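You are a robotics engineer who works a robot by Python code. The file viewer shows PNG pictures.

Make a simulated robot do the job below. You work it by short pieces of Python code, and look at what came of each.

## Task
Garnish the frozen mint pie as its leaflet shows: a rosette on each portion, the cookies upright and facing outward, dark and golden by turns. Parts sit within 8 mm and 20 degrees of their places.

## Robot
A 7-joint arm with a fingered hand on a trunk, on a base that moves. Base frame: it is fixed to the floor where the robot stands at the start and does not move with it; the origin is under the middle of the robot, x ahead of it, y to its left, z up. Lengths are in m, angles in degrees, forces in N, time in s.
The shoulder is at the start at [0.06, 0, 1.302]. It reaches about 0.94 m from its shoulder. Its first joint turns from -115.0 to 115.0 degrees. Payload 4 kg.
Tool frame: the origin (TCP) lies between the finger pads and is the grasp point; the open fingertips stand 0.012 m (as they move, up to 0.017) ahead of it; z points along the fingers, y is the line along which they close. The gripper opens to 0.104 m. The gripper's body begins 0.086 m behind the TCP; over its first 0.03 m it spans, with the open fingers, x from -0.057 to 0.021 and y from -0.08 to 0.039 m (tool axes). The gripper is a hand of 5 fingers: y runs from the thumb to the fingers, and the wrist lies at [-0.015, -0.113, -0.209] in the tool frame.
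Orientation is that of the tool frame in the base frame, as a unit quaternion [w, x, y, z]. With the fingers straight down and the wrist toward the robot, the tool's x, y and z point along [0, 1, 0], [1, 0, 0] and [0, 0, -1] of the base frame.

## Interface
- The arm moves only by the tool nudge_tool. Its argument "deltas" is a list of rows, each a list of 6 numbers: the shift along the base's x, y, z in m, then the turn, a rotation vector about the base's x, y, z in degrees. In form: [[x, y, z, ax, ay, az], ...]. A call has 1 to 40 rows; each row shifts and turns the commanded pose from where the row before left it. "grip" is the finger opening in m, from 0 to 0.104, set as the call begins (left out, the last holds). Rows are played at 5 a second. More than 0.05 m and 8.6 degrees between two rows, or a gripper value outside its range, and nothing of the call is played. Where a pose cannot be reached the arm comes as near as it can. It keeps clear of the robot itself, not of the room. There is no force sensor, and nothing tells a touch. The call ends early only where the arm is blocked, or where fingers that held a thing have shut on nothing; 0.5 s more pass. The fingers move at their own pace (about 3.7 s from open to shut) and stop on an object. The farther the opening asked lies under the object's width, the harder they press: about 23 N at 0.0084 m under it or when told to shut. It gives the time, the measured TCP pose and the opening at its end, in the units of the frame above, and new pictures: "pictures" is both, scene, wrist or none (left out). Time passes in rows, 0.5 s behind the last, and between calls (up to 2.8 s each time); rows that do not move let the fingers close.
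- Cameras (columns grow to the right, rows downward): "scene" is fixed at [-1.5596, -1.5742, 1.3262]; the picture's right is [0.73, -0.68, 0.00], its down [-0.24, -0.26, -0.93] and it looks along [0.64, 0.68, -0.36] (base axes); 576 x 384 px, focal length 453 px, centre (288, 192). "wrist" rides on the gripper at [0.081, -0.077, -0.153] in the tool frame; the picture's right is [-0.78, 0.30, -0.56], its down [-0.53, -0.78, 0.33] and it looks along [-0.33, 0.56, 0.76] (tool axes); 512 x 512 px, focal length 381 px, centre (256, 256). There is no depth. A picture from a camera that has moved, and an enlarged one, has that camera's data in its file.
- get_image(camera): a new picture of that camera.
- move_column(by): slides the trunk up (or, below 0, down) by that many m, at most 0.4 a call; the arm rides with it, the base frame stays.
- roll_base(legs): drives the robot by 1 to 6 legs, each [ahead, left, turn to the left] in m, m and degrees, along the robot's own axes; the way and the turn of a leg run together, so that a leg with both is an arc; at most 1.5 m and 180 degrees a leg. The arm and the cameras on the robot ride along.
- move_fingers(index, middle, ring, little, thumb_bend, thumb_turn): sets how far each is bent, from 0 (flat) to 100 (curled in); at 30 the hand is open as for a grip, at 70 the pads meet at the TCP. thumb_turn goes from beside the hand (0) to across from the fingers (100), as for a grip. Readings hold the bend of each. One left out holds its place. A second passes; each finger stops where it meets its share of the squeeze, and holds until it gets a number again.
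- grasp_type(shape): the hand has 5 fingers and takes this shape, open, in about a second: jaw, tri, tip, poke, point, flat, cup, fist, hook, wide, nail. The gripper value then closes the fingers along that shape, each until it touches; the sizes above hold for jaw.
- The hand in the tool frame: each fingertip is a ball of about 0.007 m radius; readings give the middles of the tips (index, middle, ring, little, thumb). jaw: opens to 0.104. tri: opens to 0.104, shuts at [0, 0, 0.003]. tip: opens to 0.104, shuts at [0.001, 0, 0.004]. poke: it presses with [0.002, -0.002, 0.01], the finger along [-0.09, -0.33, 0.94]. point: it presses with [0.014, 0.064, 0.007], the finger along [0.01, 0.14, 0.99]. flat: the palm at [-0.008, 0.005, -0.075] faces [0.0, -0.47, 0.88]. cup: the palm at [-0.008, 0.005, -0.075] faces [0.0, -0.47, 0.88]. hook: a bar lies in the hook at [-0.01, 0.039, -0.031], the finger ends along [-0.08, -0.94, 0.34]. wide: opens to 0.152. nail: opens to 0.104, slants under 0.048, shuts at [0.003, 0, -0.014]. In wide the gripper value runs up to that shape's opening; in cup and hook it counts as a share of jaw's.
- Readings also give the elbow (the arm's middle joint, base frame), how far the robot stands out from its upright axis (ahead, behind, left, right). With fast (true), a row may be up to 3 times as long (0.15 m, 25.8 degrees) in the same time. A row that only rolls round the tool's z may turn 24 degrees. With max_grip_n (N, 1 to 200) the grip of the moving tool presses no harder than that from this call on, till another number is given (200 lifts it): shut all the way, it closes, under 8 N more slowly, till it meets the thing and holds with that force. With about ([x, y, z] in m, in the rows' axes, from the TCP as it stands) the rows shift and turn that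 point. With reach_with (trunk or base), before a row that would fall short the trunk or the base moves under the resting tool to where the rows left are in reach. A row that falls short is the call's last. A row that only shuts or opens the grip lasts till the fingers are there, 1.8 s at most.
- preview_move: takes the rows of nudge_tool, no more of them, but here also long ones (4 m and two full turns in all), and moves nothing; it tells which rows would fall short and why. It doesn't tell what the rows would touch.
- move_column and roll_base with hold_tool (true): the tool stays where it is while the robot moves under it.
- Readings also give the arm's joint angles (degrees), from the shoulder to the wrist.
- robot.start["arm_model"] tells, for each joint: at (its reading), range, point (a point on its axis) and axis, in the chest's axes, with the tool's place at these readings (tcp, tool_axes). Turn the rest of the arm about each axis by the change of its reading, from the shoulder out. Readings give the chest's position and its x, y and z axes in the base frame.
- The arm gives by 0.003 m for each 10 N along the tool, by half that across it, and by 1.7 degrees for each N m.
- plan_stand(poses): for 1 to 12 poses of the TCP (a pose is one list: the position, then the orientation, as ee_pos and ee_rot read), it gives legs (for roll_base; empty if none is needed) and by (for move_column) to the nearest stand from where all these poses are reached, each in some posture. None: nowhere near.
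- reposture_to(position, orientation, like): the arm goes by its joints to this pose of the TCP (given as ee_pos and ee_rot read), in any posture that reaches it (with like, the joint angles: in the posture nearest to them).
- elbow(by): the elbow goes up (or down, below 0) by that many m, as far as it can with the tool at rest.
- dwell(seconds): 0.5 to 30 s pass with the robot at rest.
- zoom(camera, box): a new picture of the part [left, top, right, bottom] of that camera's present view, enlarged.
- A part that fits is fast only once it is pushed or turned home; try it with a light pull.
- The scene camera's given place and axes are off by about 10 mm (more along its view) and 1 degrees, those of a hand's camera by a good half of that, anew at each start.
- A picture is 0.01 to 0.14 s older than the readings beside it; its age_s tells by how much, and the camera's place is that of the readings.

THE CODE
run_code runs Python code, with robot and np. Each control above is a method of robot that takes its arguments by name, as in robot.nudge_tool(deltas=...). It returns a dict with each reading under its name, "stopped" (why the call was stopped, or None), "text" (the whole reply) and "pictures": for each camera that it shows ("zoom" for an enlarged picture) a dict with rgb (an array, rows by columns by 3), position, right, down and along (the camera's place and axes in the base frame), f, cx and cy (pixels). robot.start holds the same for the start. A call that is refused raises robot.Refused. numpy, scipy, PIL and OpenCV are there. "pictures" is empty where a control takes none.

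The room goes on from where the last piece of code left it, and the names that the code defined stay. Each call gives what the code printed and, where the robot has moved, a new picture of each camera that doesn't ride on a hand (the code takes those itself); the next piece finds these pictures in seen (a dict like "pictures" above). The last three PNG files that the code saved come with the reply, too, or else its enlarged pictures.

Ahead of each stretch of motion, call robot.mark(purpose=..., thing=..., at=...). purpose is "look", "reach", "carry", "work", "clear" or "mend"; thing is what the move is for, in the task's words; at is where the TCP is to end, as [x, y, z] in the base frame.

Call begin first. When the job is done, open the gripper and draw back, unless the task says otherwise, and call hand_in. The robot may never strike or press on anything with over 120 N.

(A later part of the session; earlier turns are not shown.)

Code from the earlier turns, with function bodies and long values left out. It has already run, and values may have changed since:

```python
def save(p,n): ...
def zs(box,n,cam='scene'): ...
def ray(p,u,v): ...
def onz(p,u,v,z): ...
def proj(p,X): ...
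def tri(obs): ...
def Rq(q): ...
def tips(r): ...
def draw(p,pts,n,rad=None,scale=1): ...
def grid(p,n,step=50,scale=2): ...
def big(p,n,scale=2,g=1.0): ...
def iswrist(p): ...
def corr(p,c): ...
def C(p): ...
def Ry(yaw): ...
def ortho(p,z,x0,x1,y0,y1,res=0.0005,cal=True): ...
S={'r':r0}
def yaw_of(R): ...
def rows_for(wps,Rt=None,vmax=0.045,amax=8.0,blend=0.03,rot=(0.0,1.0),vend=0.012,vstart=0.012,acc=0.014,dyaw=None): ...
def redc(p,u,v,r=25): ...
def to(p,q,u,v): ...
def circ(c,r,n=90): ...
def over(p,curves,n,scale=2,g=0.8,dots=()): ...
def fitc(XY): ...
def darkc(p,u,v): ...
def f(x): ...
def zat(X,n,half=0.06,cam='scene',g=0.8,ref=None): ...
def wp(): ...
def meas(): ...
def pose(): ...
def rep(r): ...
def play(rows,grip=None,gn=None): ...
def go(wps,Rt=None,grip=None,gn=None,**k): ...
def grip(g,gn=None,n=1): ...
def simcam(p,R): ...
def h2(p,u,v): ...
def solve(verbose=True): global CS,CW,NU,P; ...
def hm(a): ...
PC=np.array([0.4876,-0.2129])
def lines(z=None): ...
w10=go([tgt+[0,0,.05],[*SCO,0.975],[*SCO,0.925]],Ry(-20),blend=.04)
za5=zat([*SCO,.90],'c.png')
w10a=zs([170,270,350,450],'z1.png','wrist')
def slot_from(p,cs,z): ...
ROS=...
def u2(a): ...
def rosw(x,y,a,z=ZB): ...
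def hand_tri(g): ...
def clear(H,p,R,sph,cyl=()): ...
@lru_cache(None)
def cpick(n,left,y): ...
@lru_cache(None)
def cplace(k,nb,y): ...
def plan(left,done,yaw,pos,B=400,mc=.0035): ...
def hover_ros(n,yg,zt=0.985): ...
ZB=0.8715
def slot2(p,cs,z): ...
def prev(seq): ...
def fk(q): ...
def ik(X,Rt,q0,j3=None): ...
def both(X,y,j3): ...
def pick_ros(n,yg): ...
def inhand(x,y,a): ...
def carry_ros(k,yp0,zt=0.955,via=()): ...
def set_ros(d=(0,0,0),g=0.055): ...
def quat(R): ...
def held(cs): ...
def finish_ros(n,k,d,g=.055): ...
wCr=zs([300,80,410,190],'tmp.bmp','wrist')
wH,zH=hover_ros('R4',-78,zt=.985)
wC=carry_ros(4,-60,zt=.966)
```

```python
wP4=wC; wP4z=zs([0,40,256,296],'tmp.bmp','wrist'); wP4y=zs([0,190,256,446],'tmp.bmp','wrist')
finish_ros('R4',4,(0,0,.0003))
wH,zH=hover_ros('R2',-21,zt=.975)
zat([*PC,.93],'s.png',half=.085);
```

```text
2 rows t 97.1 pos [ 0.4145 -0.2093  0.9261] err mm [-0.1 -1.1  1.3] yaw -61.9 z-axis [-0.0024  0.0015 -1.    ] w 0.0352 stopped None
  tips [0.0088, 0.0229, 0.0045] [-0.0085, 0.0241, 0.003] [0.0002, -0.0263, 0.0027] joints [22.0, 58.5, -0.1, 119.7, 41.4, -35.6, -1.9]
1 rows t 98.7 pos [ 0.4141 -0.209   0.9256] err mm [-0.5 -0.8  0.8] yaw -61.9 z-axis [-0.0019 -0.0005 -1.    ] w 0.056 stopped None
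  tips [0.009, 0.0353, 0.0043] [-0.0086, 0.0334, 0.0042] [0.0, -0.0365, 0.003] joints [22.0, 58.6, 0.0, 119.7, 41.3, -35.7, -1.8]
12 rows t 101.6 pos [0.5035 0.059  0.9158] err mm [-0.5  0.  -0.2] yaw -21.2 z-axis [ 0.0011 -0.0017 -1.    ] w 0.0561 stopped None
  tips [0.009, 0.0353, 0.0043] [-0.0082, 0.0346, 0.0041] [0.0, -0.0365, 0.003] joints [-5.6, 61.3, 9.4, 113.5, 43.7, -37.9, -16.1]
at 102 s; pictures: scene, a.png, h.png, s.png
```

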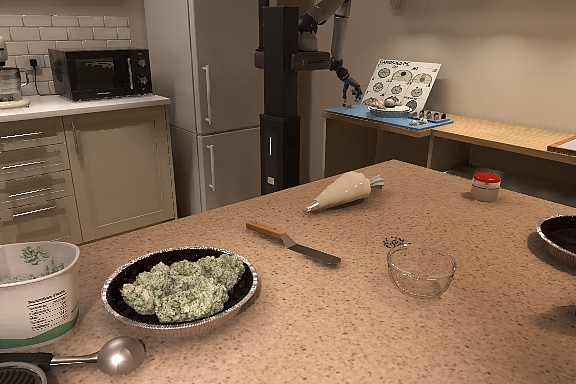

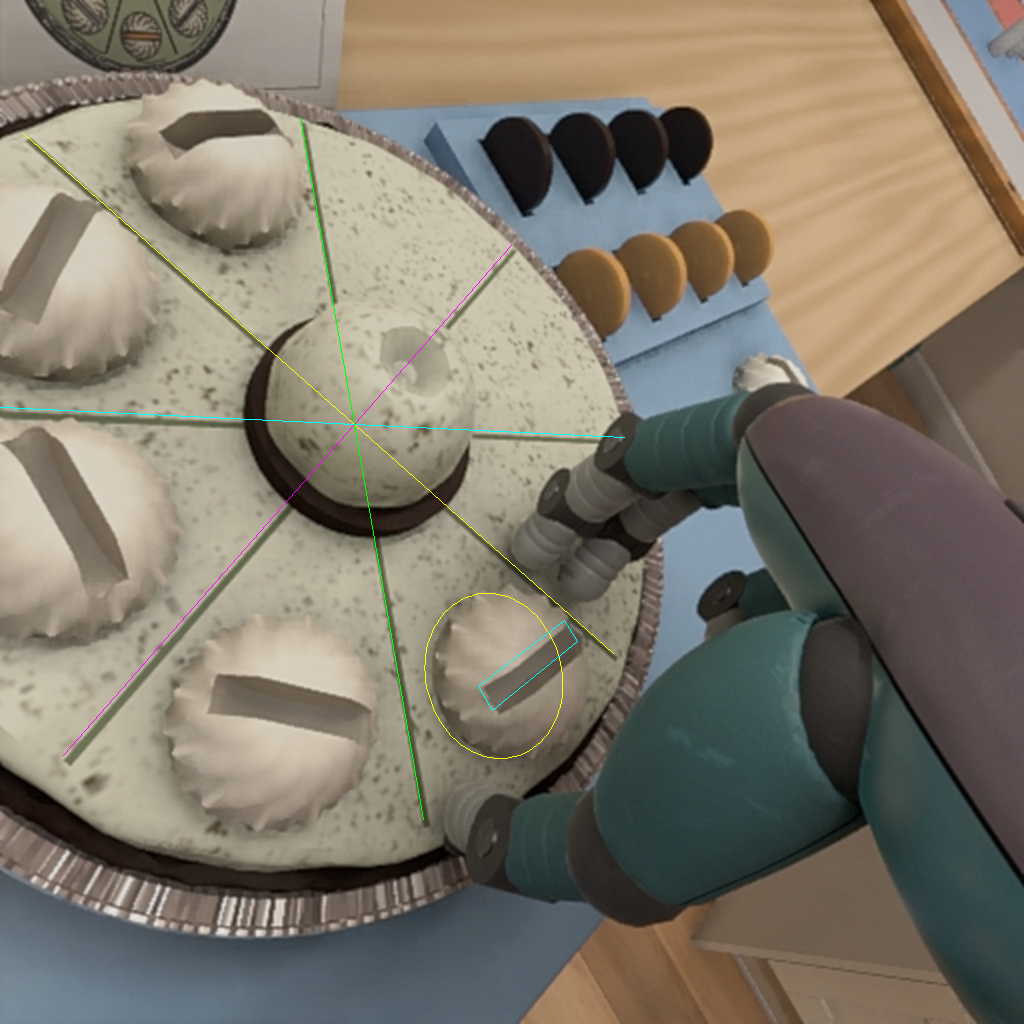

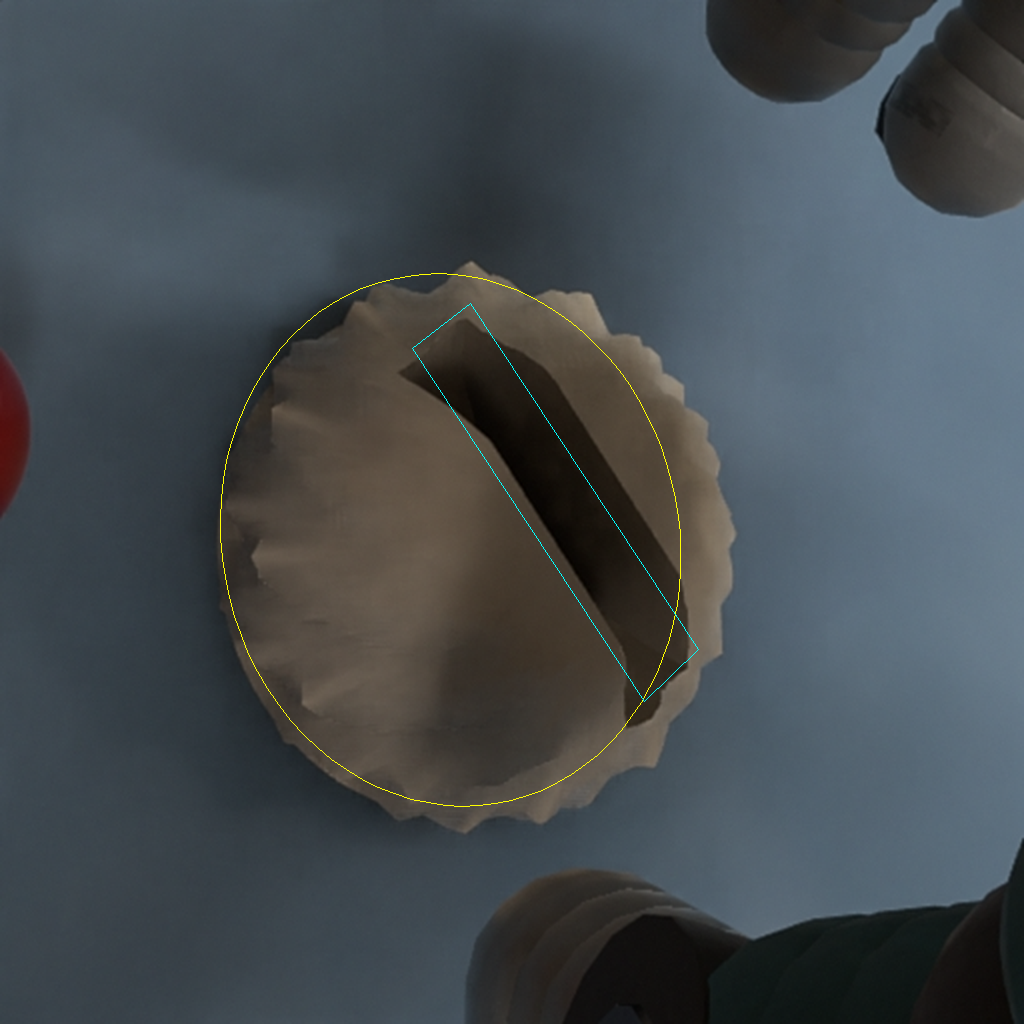

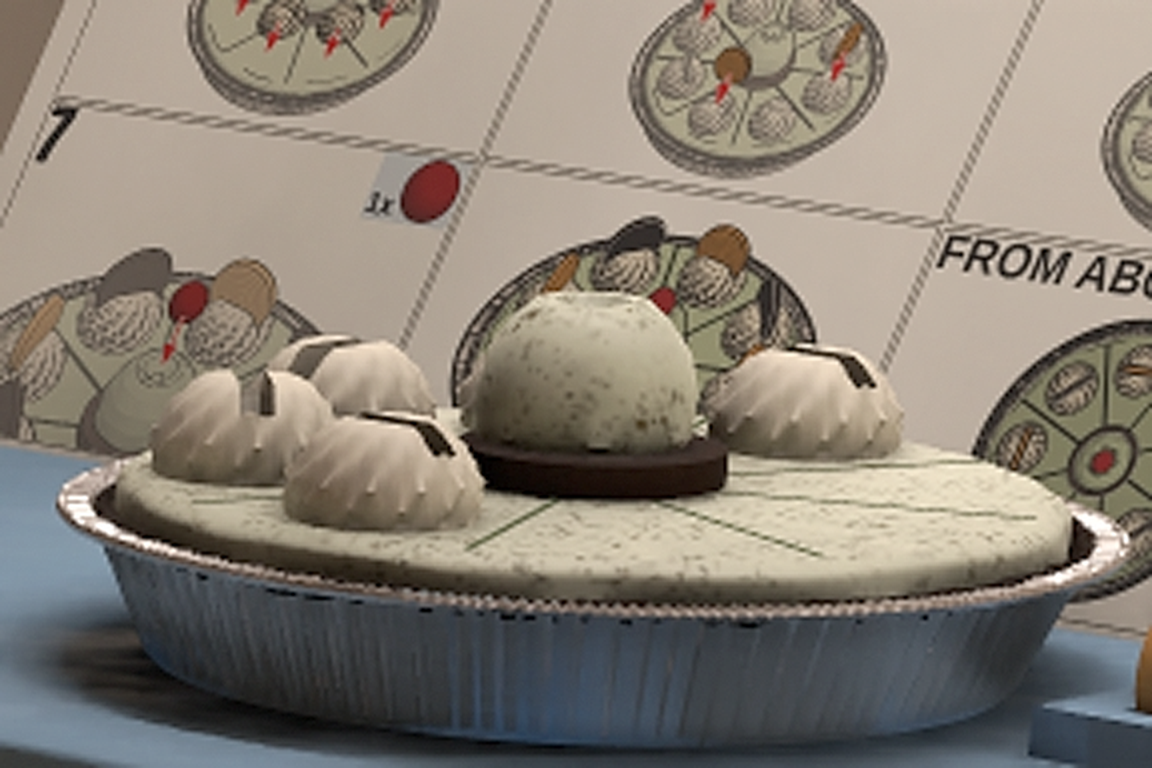

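```python
ROS['R2']=slot2(zH,[(399,373),(467,318),(688,667),(626,729)],ZB+.015)
wCh=zat(P['cherry'],None,half=.03,cam='wrist',ref=wH)
S['k']=7
wG,zG=pick_ros('R2',-21)
```

```text
slot [0.5025 0.0595] 39.5 [0.0319 0.0075]
4 rows t 102.9 pos [0.5032 0.0605 0.8844] err mm [-0.2  1.3 -0.4] yaw -21.2 z-axis [ 0.0011 -0.0017 -1.    ] w 0.0561 stopped None
  tips [0.009, 0.0353, 0.0043] [-0.0082, 0.0346, 0.0041] [0.0, -0.0365, 0.003] joints [-5.4, 66.9, 9.5, 110.5, 41.0, -40.0, -13.9]
1 rows t 104.7 pos [0.5032 0.0603 0.8844] err mm [-0.2  1.1 -0.4] yaw -21.2 z-axis [ 0.0011 -0.0017 -1.    ] w 0.0354 stopped None
  tips [0.0088, 0.0243, 0.0043] [-0.0094, 0.0232, 0.0038] [0.0002, -0.0273, 0.0039] joints [-5.3, 66.9, 9.5, 110.5, 40.9, -40.0, -13.9]
4 rows t 106.1 pos [0.5032 0.0594 0.9188] err mm [-0.2  0.2 -1.2] yaw -21.2 z-axis [ 0.0011 -0.0017 -1.    ] w 0.0353 stopped None
  tips [0.0088, 0.0243, 0.0043] [-0.0094, 0.0232, 0.0038] [0.0002, -0.0273, 0.0039] joints [-5.1, 60.7, 10.0, 113.9, 44.3, -38.0, -17.0]
at 106 s; pictures: scene, h.png, s.png
```

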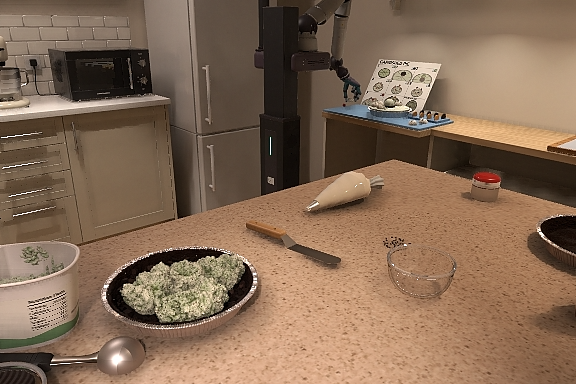

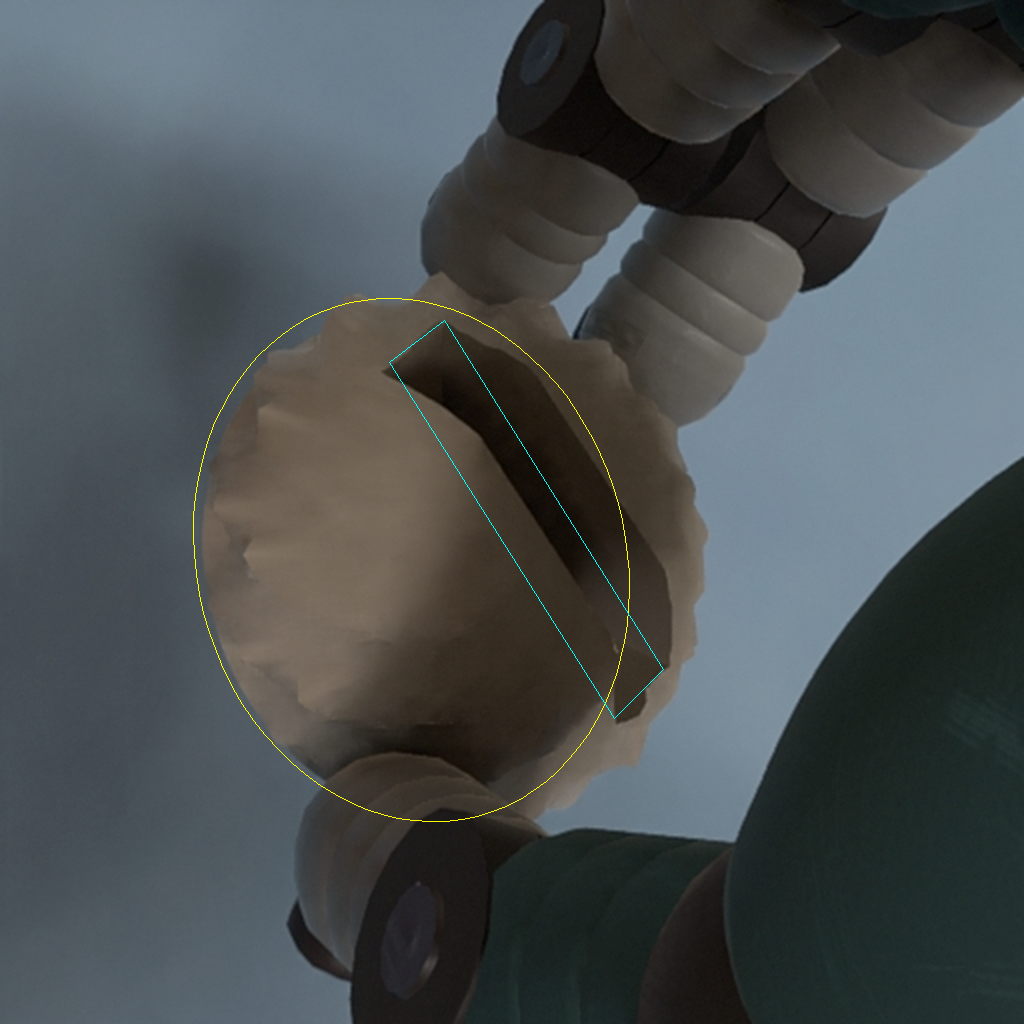

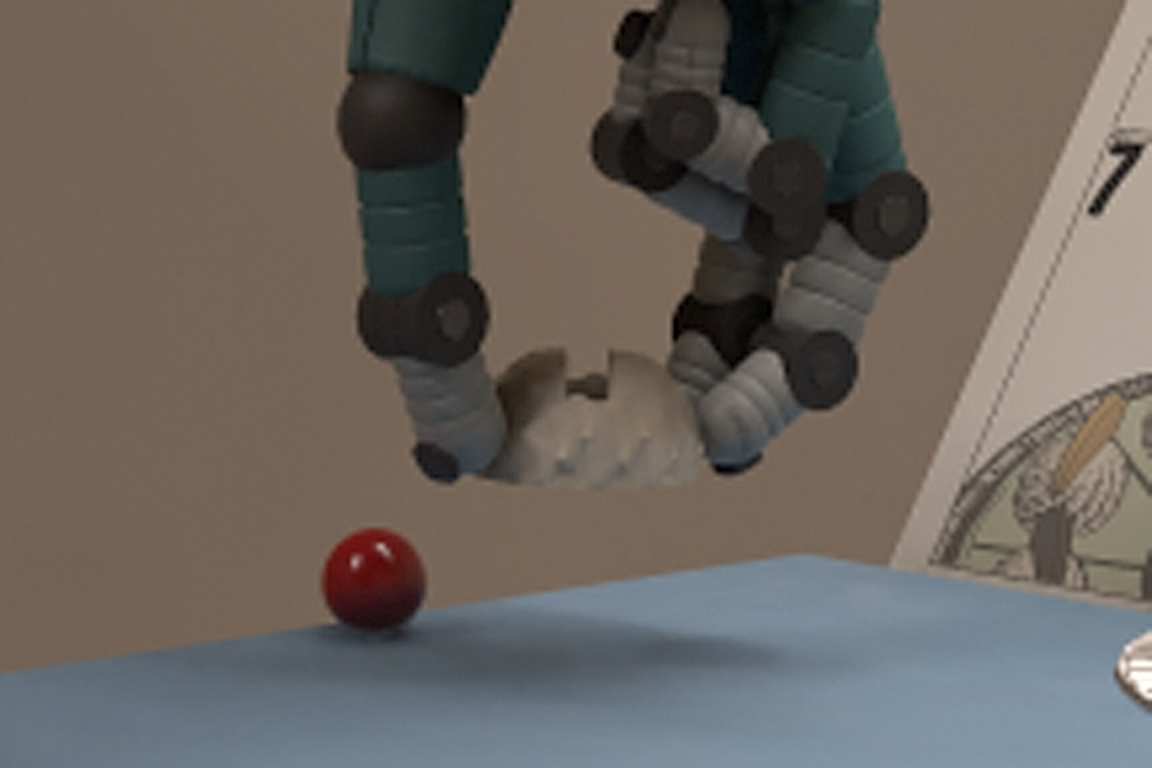

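```python
held([(381,373),(447,320),(671,662),(616,723)])
wC=carry_ros(7,-20,zt=.983)
```

```text
slot [0.5023 0.0596] 41.1 [0.0319 0.0076]
in hand [-0.0002 -0.0009  0.    ] 62.285964228043
place yaw -20.835964228042997 [ 0.5373 -0.2683  0.925 ]
14 rows t 109.6 pos [ 0.5372 -0.2698  0.9303] err mm [-0.1 -1.5 -2.7] yaw -20.8 z-axis [ 0.0016  0.0011 -1.    ] w 0.0353 stopped None
  tips [0.0088, 0.0243, 0.0043] [-0.0094, 0.0232, 0.0038] [0.0002, -0.0273, 0.0039] joints [45.1, 63.3, 14.4, 96.4, -0.8, -14.1, -20.9]
at 110 s; pictures: scene, a.png, s.png
```

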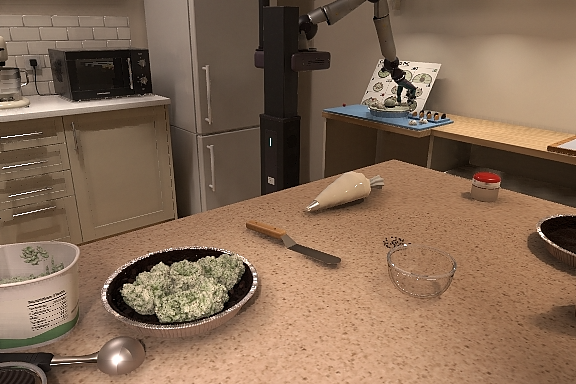

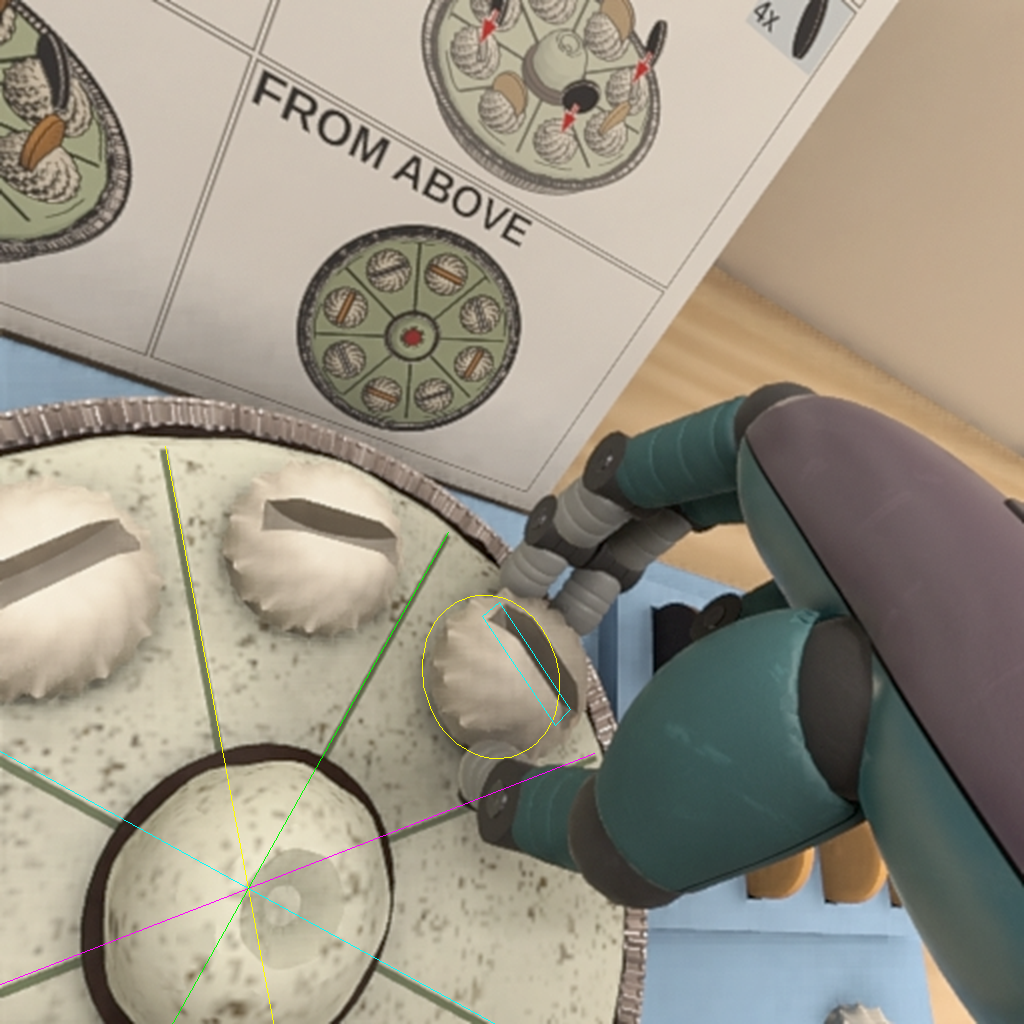

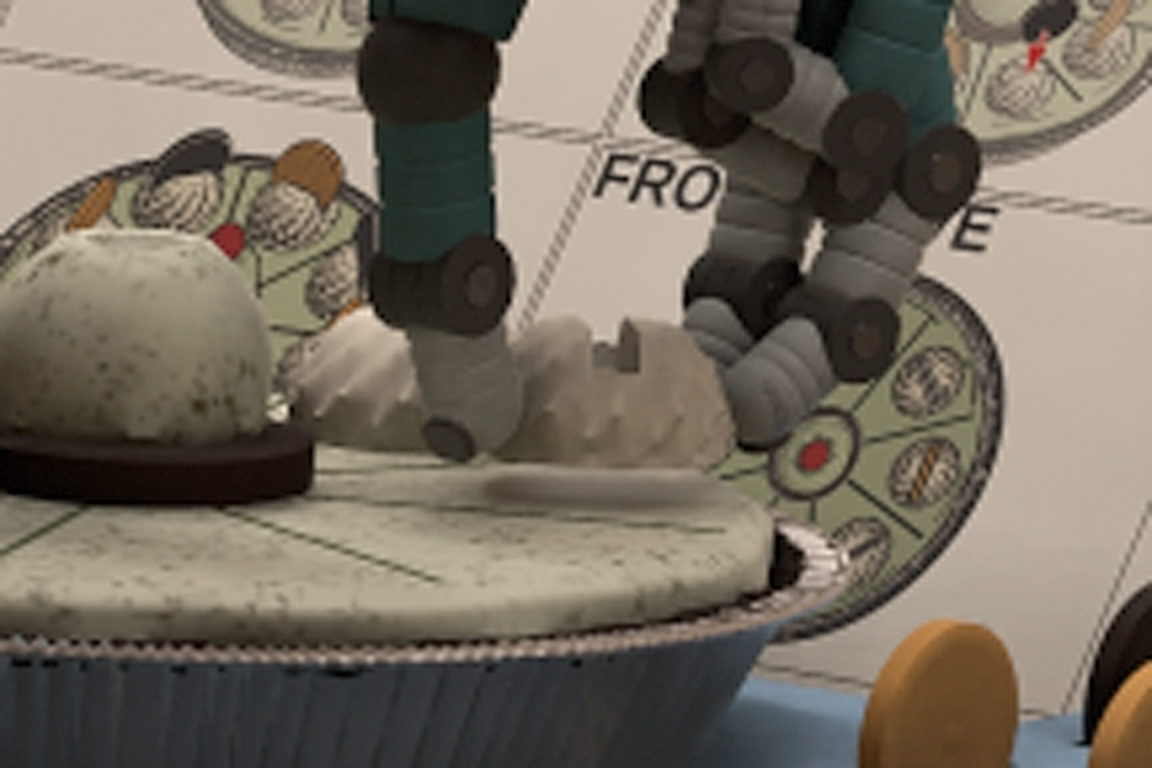

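```python
wP7=wC; wP7z=zs([0,220,256,476],'tmp.bmp','wrist'); wP7s=zs([40,352,200,512],'tmp.bmp','wrist')
finish_ros('R2',7,(0,.0018,.001))
over(wCr,rosw(*ROS['R7'],ZB-.001)+rosw(*ROS['R8'],ZB-.001),'b.png')
for k,nb in ((6,(7,)),(5,(4,)),(5,(4,6)),(6,(5,7))):
    print(k,nb,[(y,round(1000*cplace(k,nb,y),1).item()) for y in range(-165,30,5) if cplace(k,nb,y)>.005])
for n,l in (('R8',('R7','R8')),('R7',('R7','R8'))):
    print(n,[(y,round(1000*cpick(n,l,y),1).item()) for y in range(-120,30,10)])
```

```text
2 rows t 111.0 pos [ 0.537  -0.2684  0.9252] err mm [-0.3 -1.9 -0.8] yaw -20.7 z-axis [ 0.0016  0.0011 -1.    ] w 0.0337 stopped None
  tips [0.0088, 0.0226, 0.0041] [-0.0094, 0.0232, 0.0038] [0.0002, -0.0273, 0.0039] joints [45.0, 64.2, 14.4, 96.2, -1.0, -14.7, -21.0]
1 rows t 112.4 pos [ 0.5369 -0.2682  0.9249] err mm [-0.4 -1.7 -1.1] yaw -20.7 z-axis [ 0.0016  0.0011 -1.    ] w 0.056 stopped None
  tips [0.0089, 0.0341, 0.0038] [-0.0082, 0.0346, 0.0041] [0.0002, -0.0367, 0.0022] joints [44.9, 64.2, 14.4, 96.2, -1.0, -14.7, -21.0]
6 (7,) [(-120, 6.7), (-115, 6.7), (-110, 5.1), (-75, 5.7), (-70, 7.5), (-65, 9.6), (-60, 11.9), (-55, 14.4), (-50, 15.2), (-45, 12.2), (-40, 9.2), (-35, 6.2)]
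5 (4,) [(-165, 8.7), (-160, 6.7), (-155, 5.1), (-120, 5.7), (-115, 7.5), (-110, 5.6), (-30, 6.7), (-25, 9.6), (-20, 12.5), (-15, 15.4), (-10, 11.8), (-5, 7.8)]
5 (4, 6) [(-165, 6.7), (-160, 6.7), (-155, 5.1), (-120, 5.7), (-115, 7.5), (-110, 5.6)]
6 (5, 7) [(-120, 6.7), (-115, 6.7), (-110, 5.1), (-75, 5.7), (-70, 7.5), (-65, 5.6)]
R8 [(-120, 27.6), (-110, 33.7), (-100, 36.9), (-90, 40.8), (-80, 39.5), (-70, 33.3), (-60, 27.1), (-50, 21.1), (-40, 15.6), (-30, 11.1), (-20, 7.9), (-10, 6.6), (0, 7.3), (10, 10.0), (20, 14.2)]
R7 [(-120, 37.7), (-110, 43.8), (-100, 44.3), (-90, 38.0), (-80, 31.6), (-70, 24.9), (-60, 16.3), (-50, 8.2), (-40, 1.1), (-30, -3.8), (-20, -5.1), (-10, -2.3), (0, -4.2), (10, -6.0), (20, -3.4)]
at 112 s; pictures: scene, a.png, b.png
```

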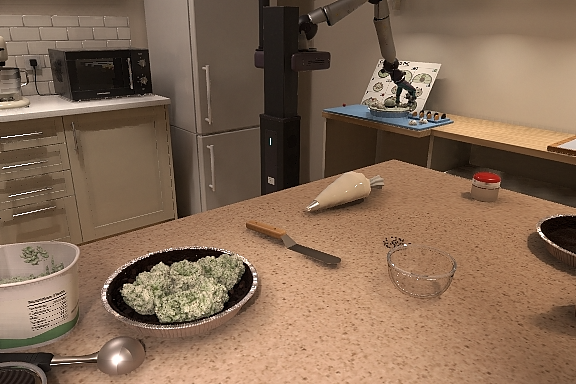

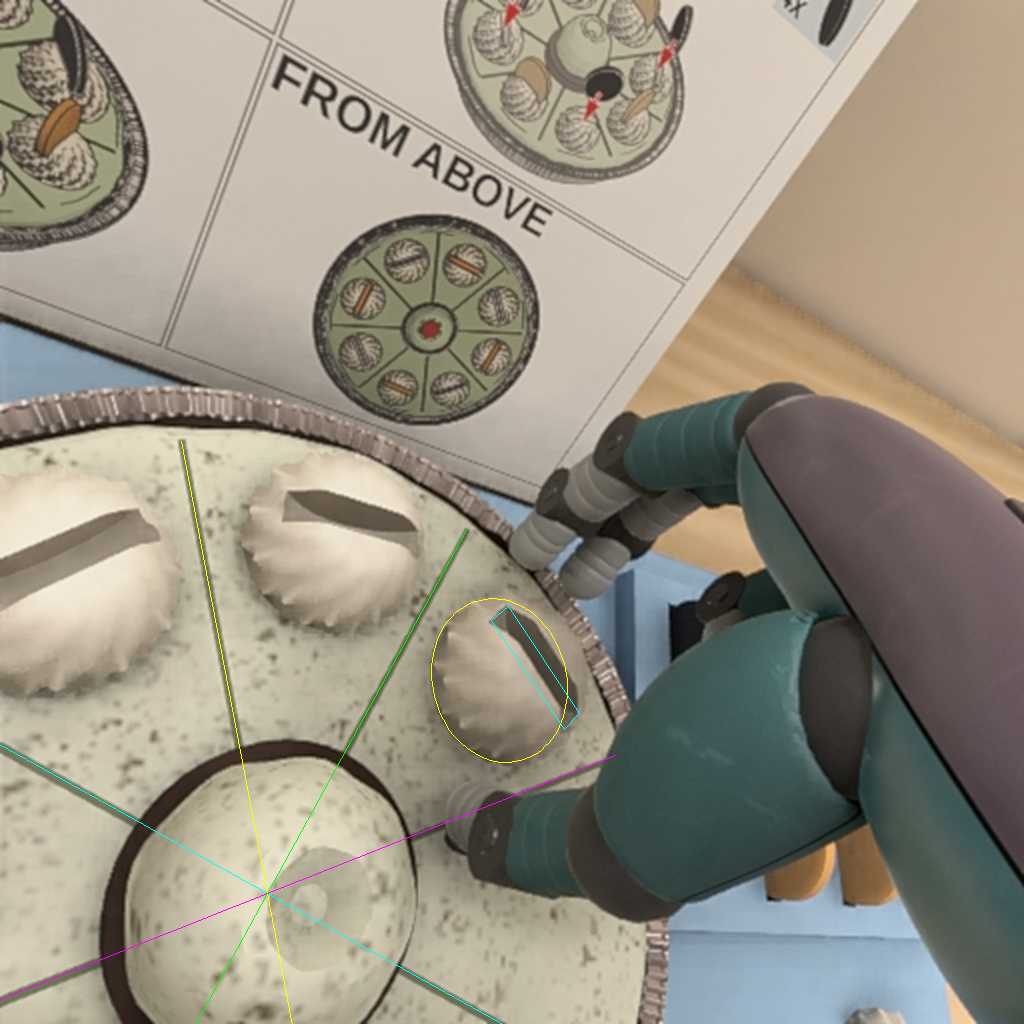

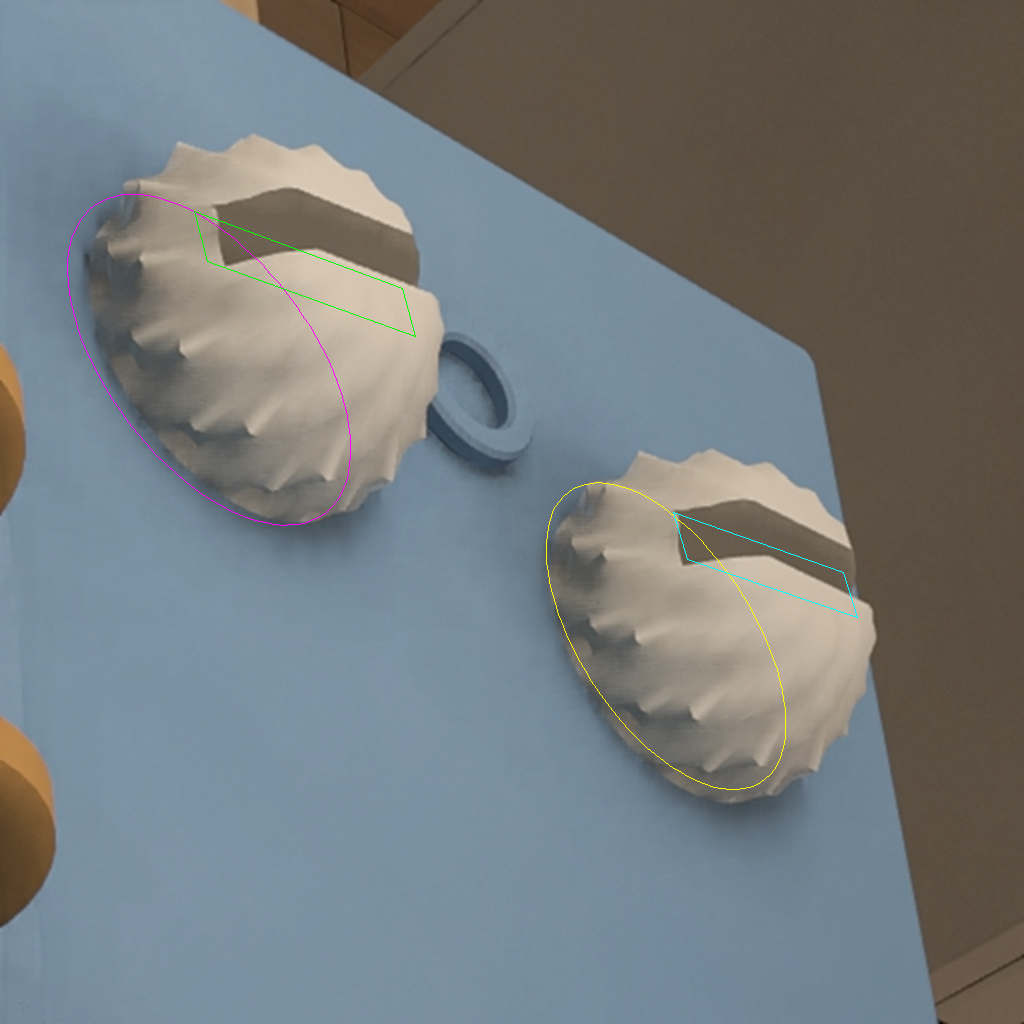

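```python
ROS['R8']=[.420,-.4535,3]; ROS['R7']=[.349,-.442,-2]
print(onz(C(w10),320/2,403/2,.871),onz(C(w10),697/2,545/2,.871))
wH,zH=hover_ros('R8',-64,zt=.975)
zat([*PC,.93],'s.png',half=.085); big(wH,'a.png')
```

```text
[ 0.4742 -0.3364  0.871 ] [ 0.4647 -0.5044  0.871 ]
11 rows t 115.1 pos [ 0.4193 -0.4552  0.9154] err mm [-0.7 -1.7 -0.6] yaw -63.8 z-axis [ 0.0039  0.0009 -1.    ] w 0.056 stopped None
  tips [0.0089, 0.0341, 0.0038] [-0.0082, 0.0346, 0.0041] [0.0002, -0.0367, 0.0022] joints [47.2, 66.1, -4.4, 89.9, 25.1, -13.0, -10.2]
at 115 s; pictures: scene, h.png, s.png, a.png
```

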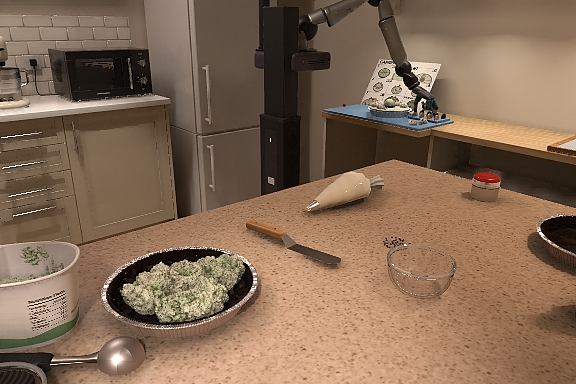

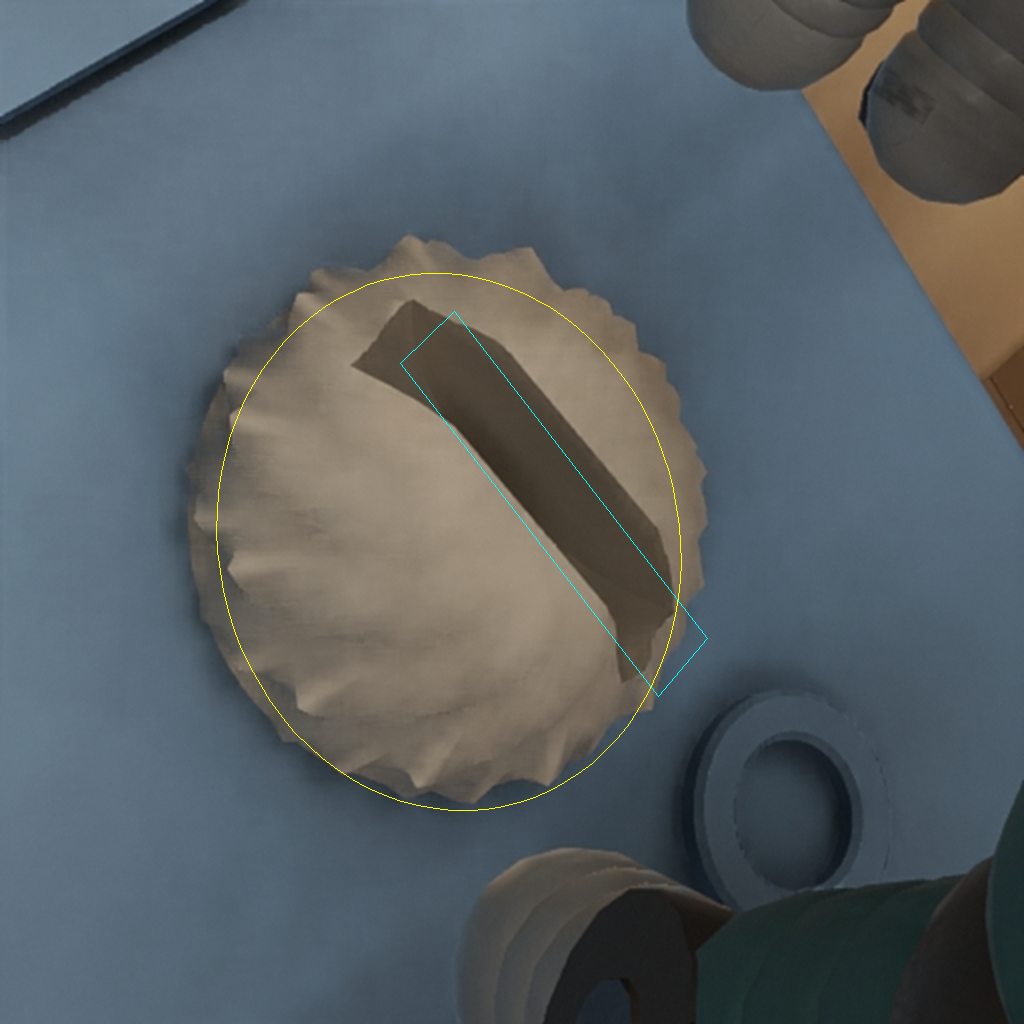

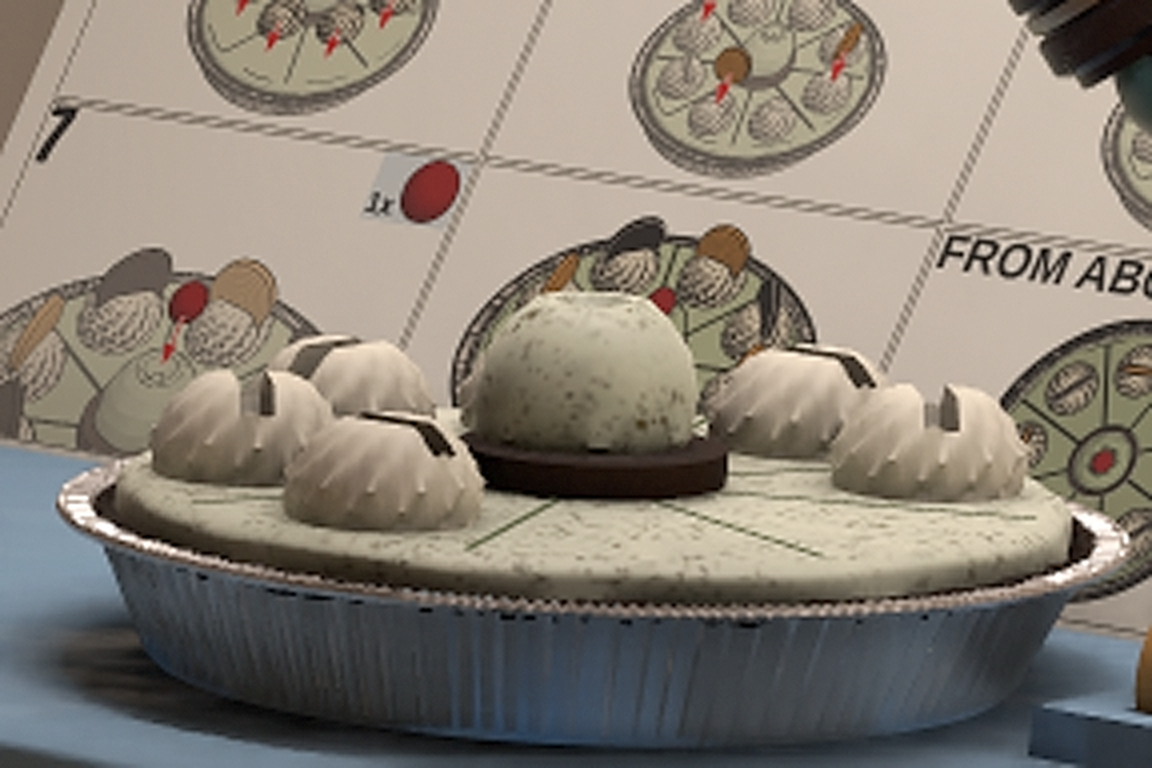

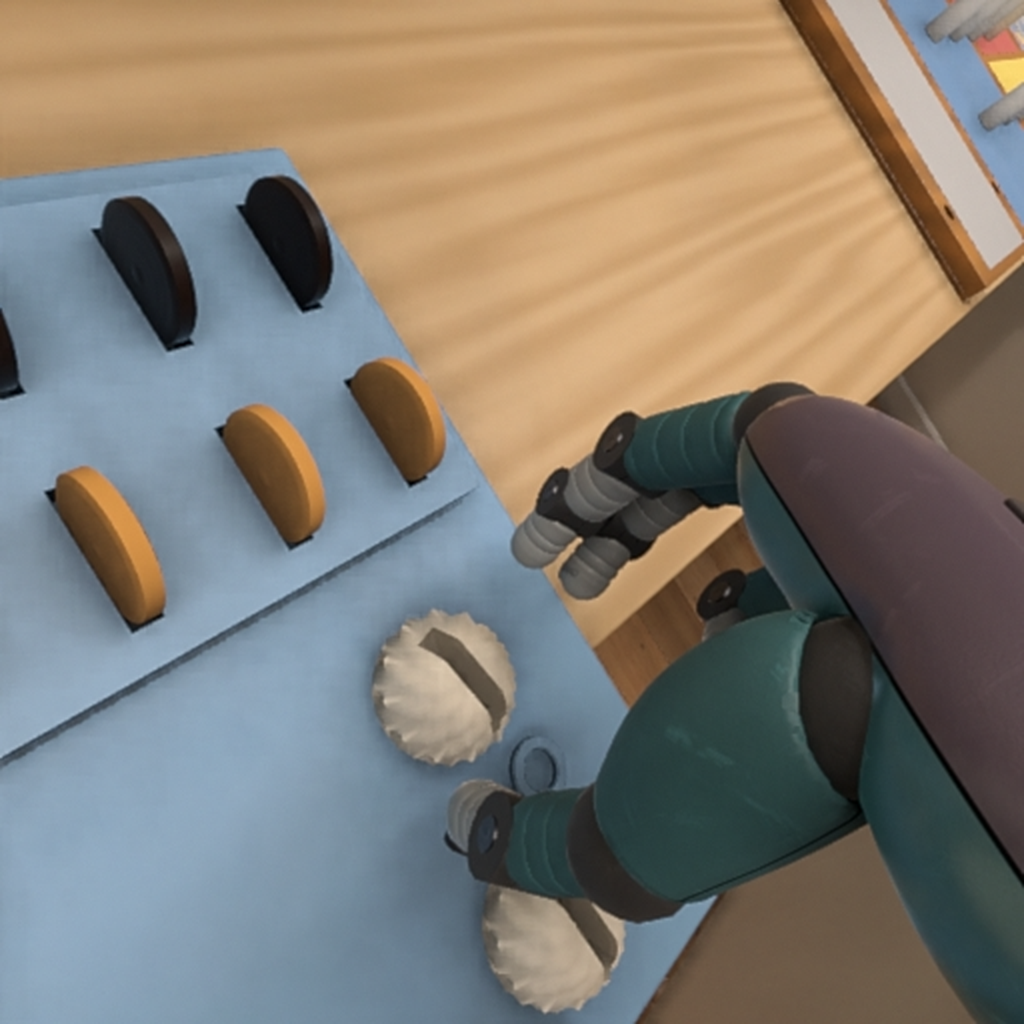

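```python
wCk3=zs([0,70,256,326],'tmp.bmp','wrist')
for ob in ([h2(wCr,215,207),h2(zH,412,300),h2(w10a,848,87)],[h2(wCr,226,266),h2(zH,350,365),h2(w10a,812,92)],[h2(zH,675,612),h2(w10a,885,344),h2(za5,1107,543)]):
    print(tri([(C(p),u,v) for p,u,v in ob]))
for z in (.8865,.885): slot2(zH,[(350,365),(412,300),(675,612),(622,683)],z)
zq=zat([.42,-.45,.9],None,half=.05); draw(C(zq),tips(S['r']),'a.png',.007,2)
over(zq,rosw(.4222,-.4535,6,.870)+rosw(*ROS['R7'],.870),'b.png')
```

```text
(array([ 0.4383, -0.4536,  0.8877]), [np.float64(0.00034989714537533037), np.float64(0.00074064452763844), np.float64(0.0005239684419473893)])
(array([ 0.437 , -0.4474,  0.8868]), [np.float64(0.0002946091471491295), np.float64(0.0014001791419184662), np.float64(0.0011890388756486125)])
(array([ 0.4066, -0.4584,  0.886 ]), [np.float64(0.000982631973718526), np.float64(0.0007707479975989229), np.float64(0.0003898102305843146)])
slot [ 0.4226 -0.4518] 5.8 [0.0318 0.0074]
slot [ 0.4223 -0.4526] 5.8 [0.0321 0.0075]
at 115 s; pictures: a.png, b.png
```

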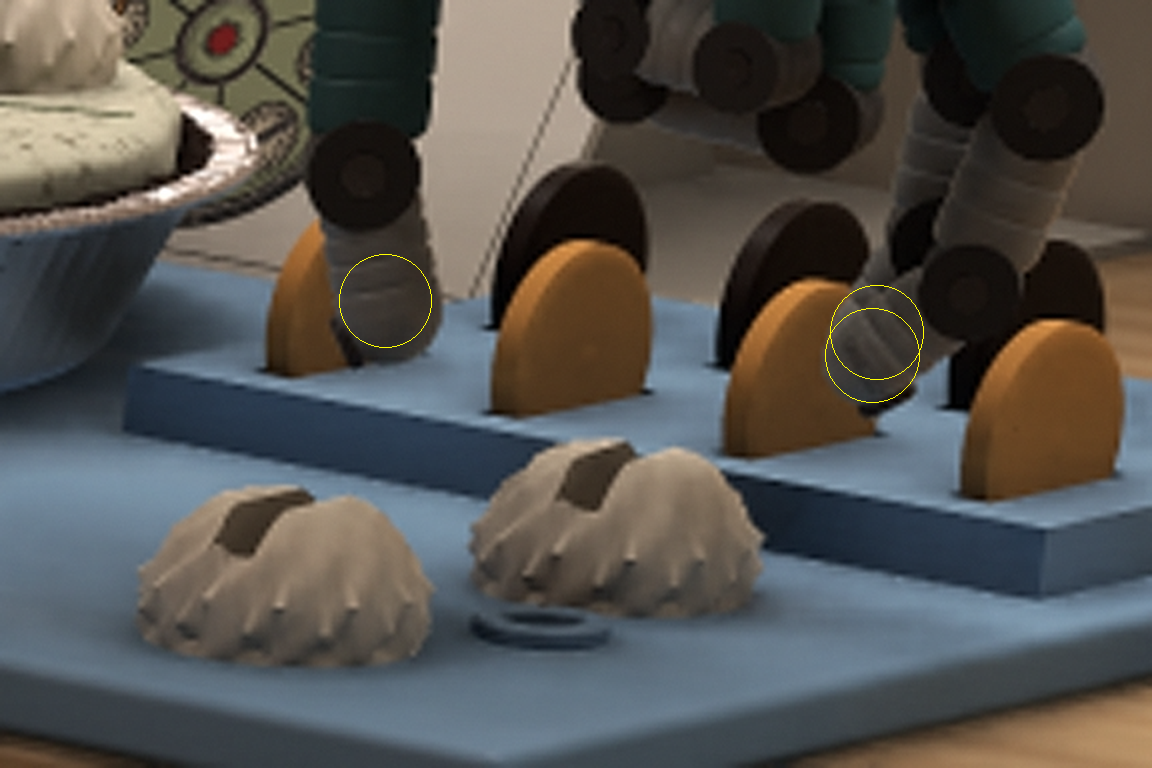

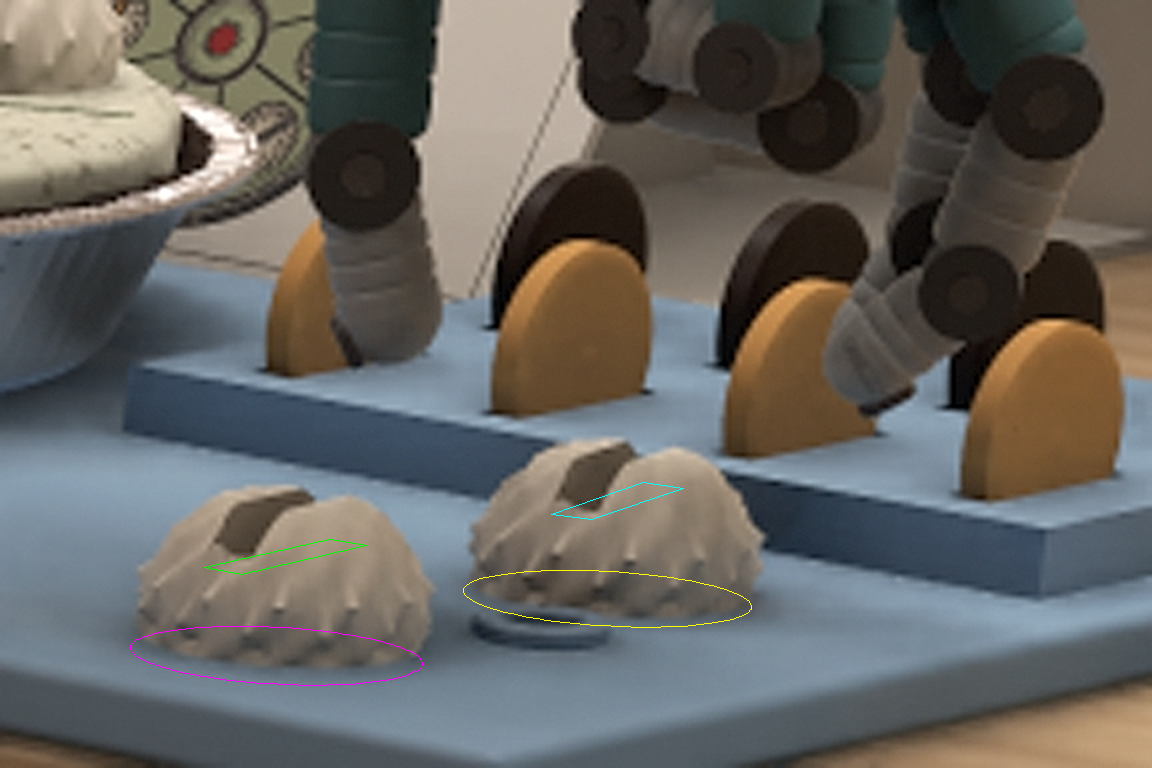

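```python
ROS['R8']=[.4226,-.452,5.8]
S['cmd']=(S['cmd'][0]+[-.0003,-.0008,-.0004],S['cmd'][1])
S['k']=5
wG,zG=pick_ros('R8',-62)
```

```text
4 rows t 116.3 pos [ 0.4232 -0.4525  0.885 ] err mm [0.1 0.4 0.2] yaw -62.0 z-axis [ 0.  0. -1.] w 0.056 stopped None
  tips [0.0089, 0.0341, 0.0038] [-0.0082, 0.0346, 0.0041] [0.0002, -0.0367, 0.0022] joints [48.8, 70.6, -2.4, 86.7, 22.4, -14.6, -10.4]
1 rows t 118.2 pos [ 0.4233 -0.4522  0.885 ] err mm [0.2 0.7 0.2] yaw -62.0 z-axis [ 0.  0. -1.] w 0.0328 stopped None
  tips [0.0087, 0.0221, 0.0045] [-0.0085, 0.0235, 0.004] [0.0006, -0.0266, 0.003] joints [48.8, 70.6, -2.4, 86.7, 22.4, -14.6, -10.4]
4 rows t 119.5 pos [ 0.4239 -0.4525  0.9189] err mm [ 0.8  0.4 -1.1] yaw -61.9 z-axis [-0.0005  0.0019 -1.    ] w 0.0318 stopped None
  tips [0.0087, 0.0221, 0.0045] [-0.0085, 0.0235, 0.004] [0.0006, -0.0266, 0.003] joints [47.9, 65.5, -3.6, 89.9, 23.0, -12.4, -10.4]
at 120 s; pictures: scene, h.png, s.png
```

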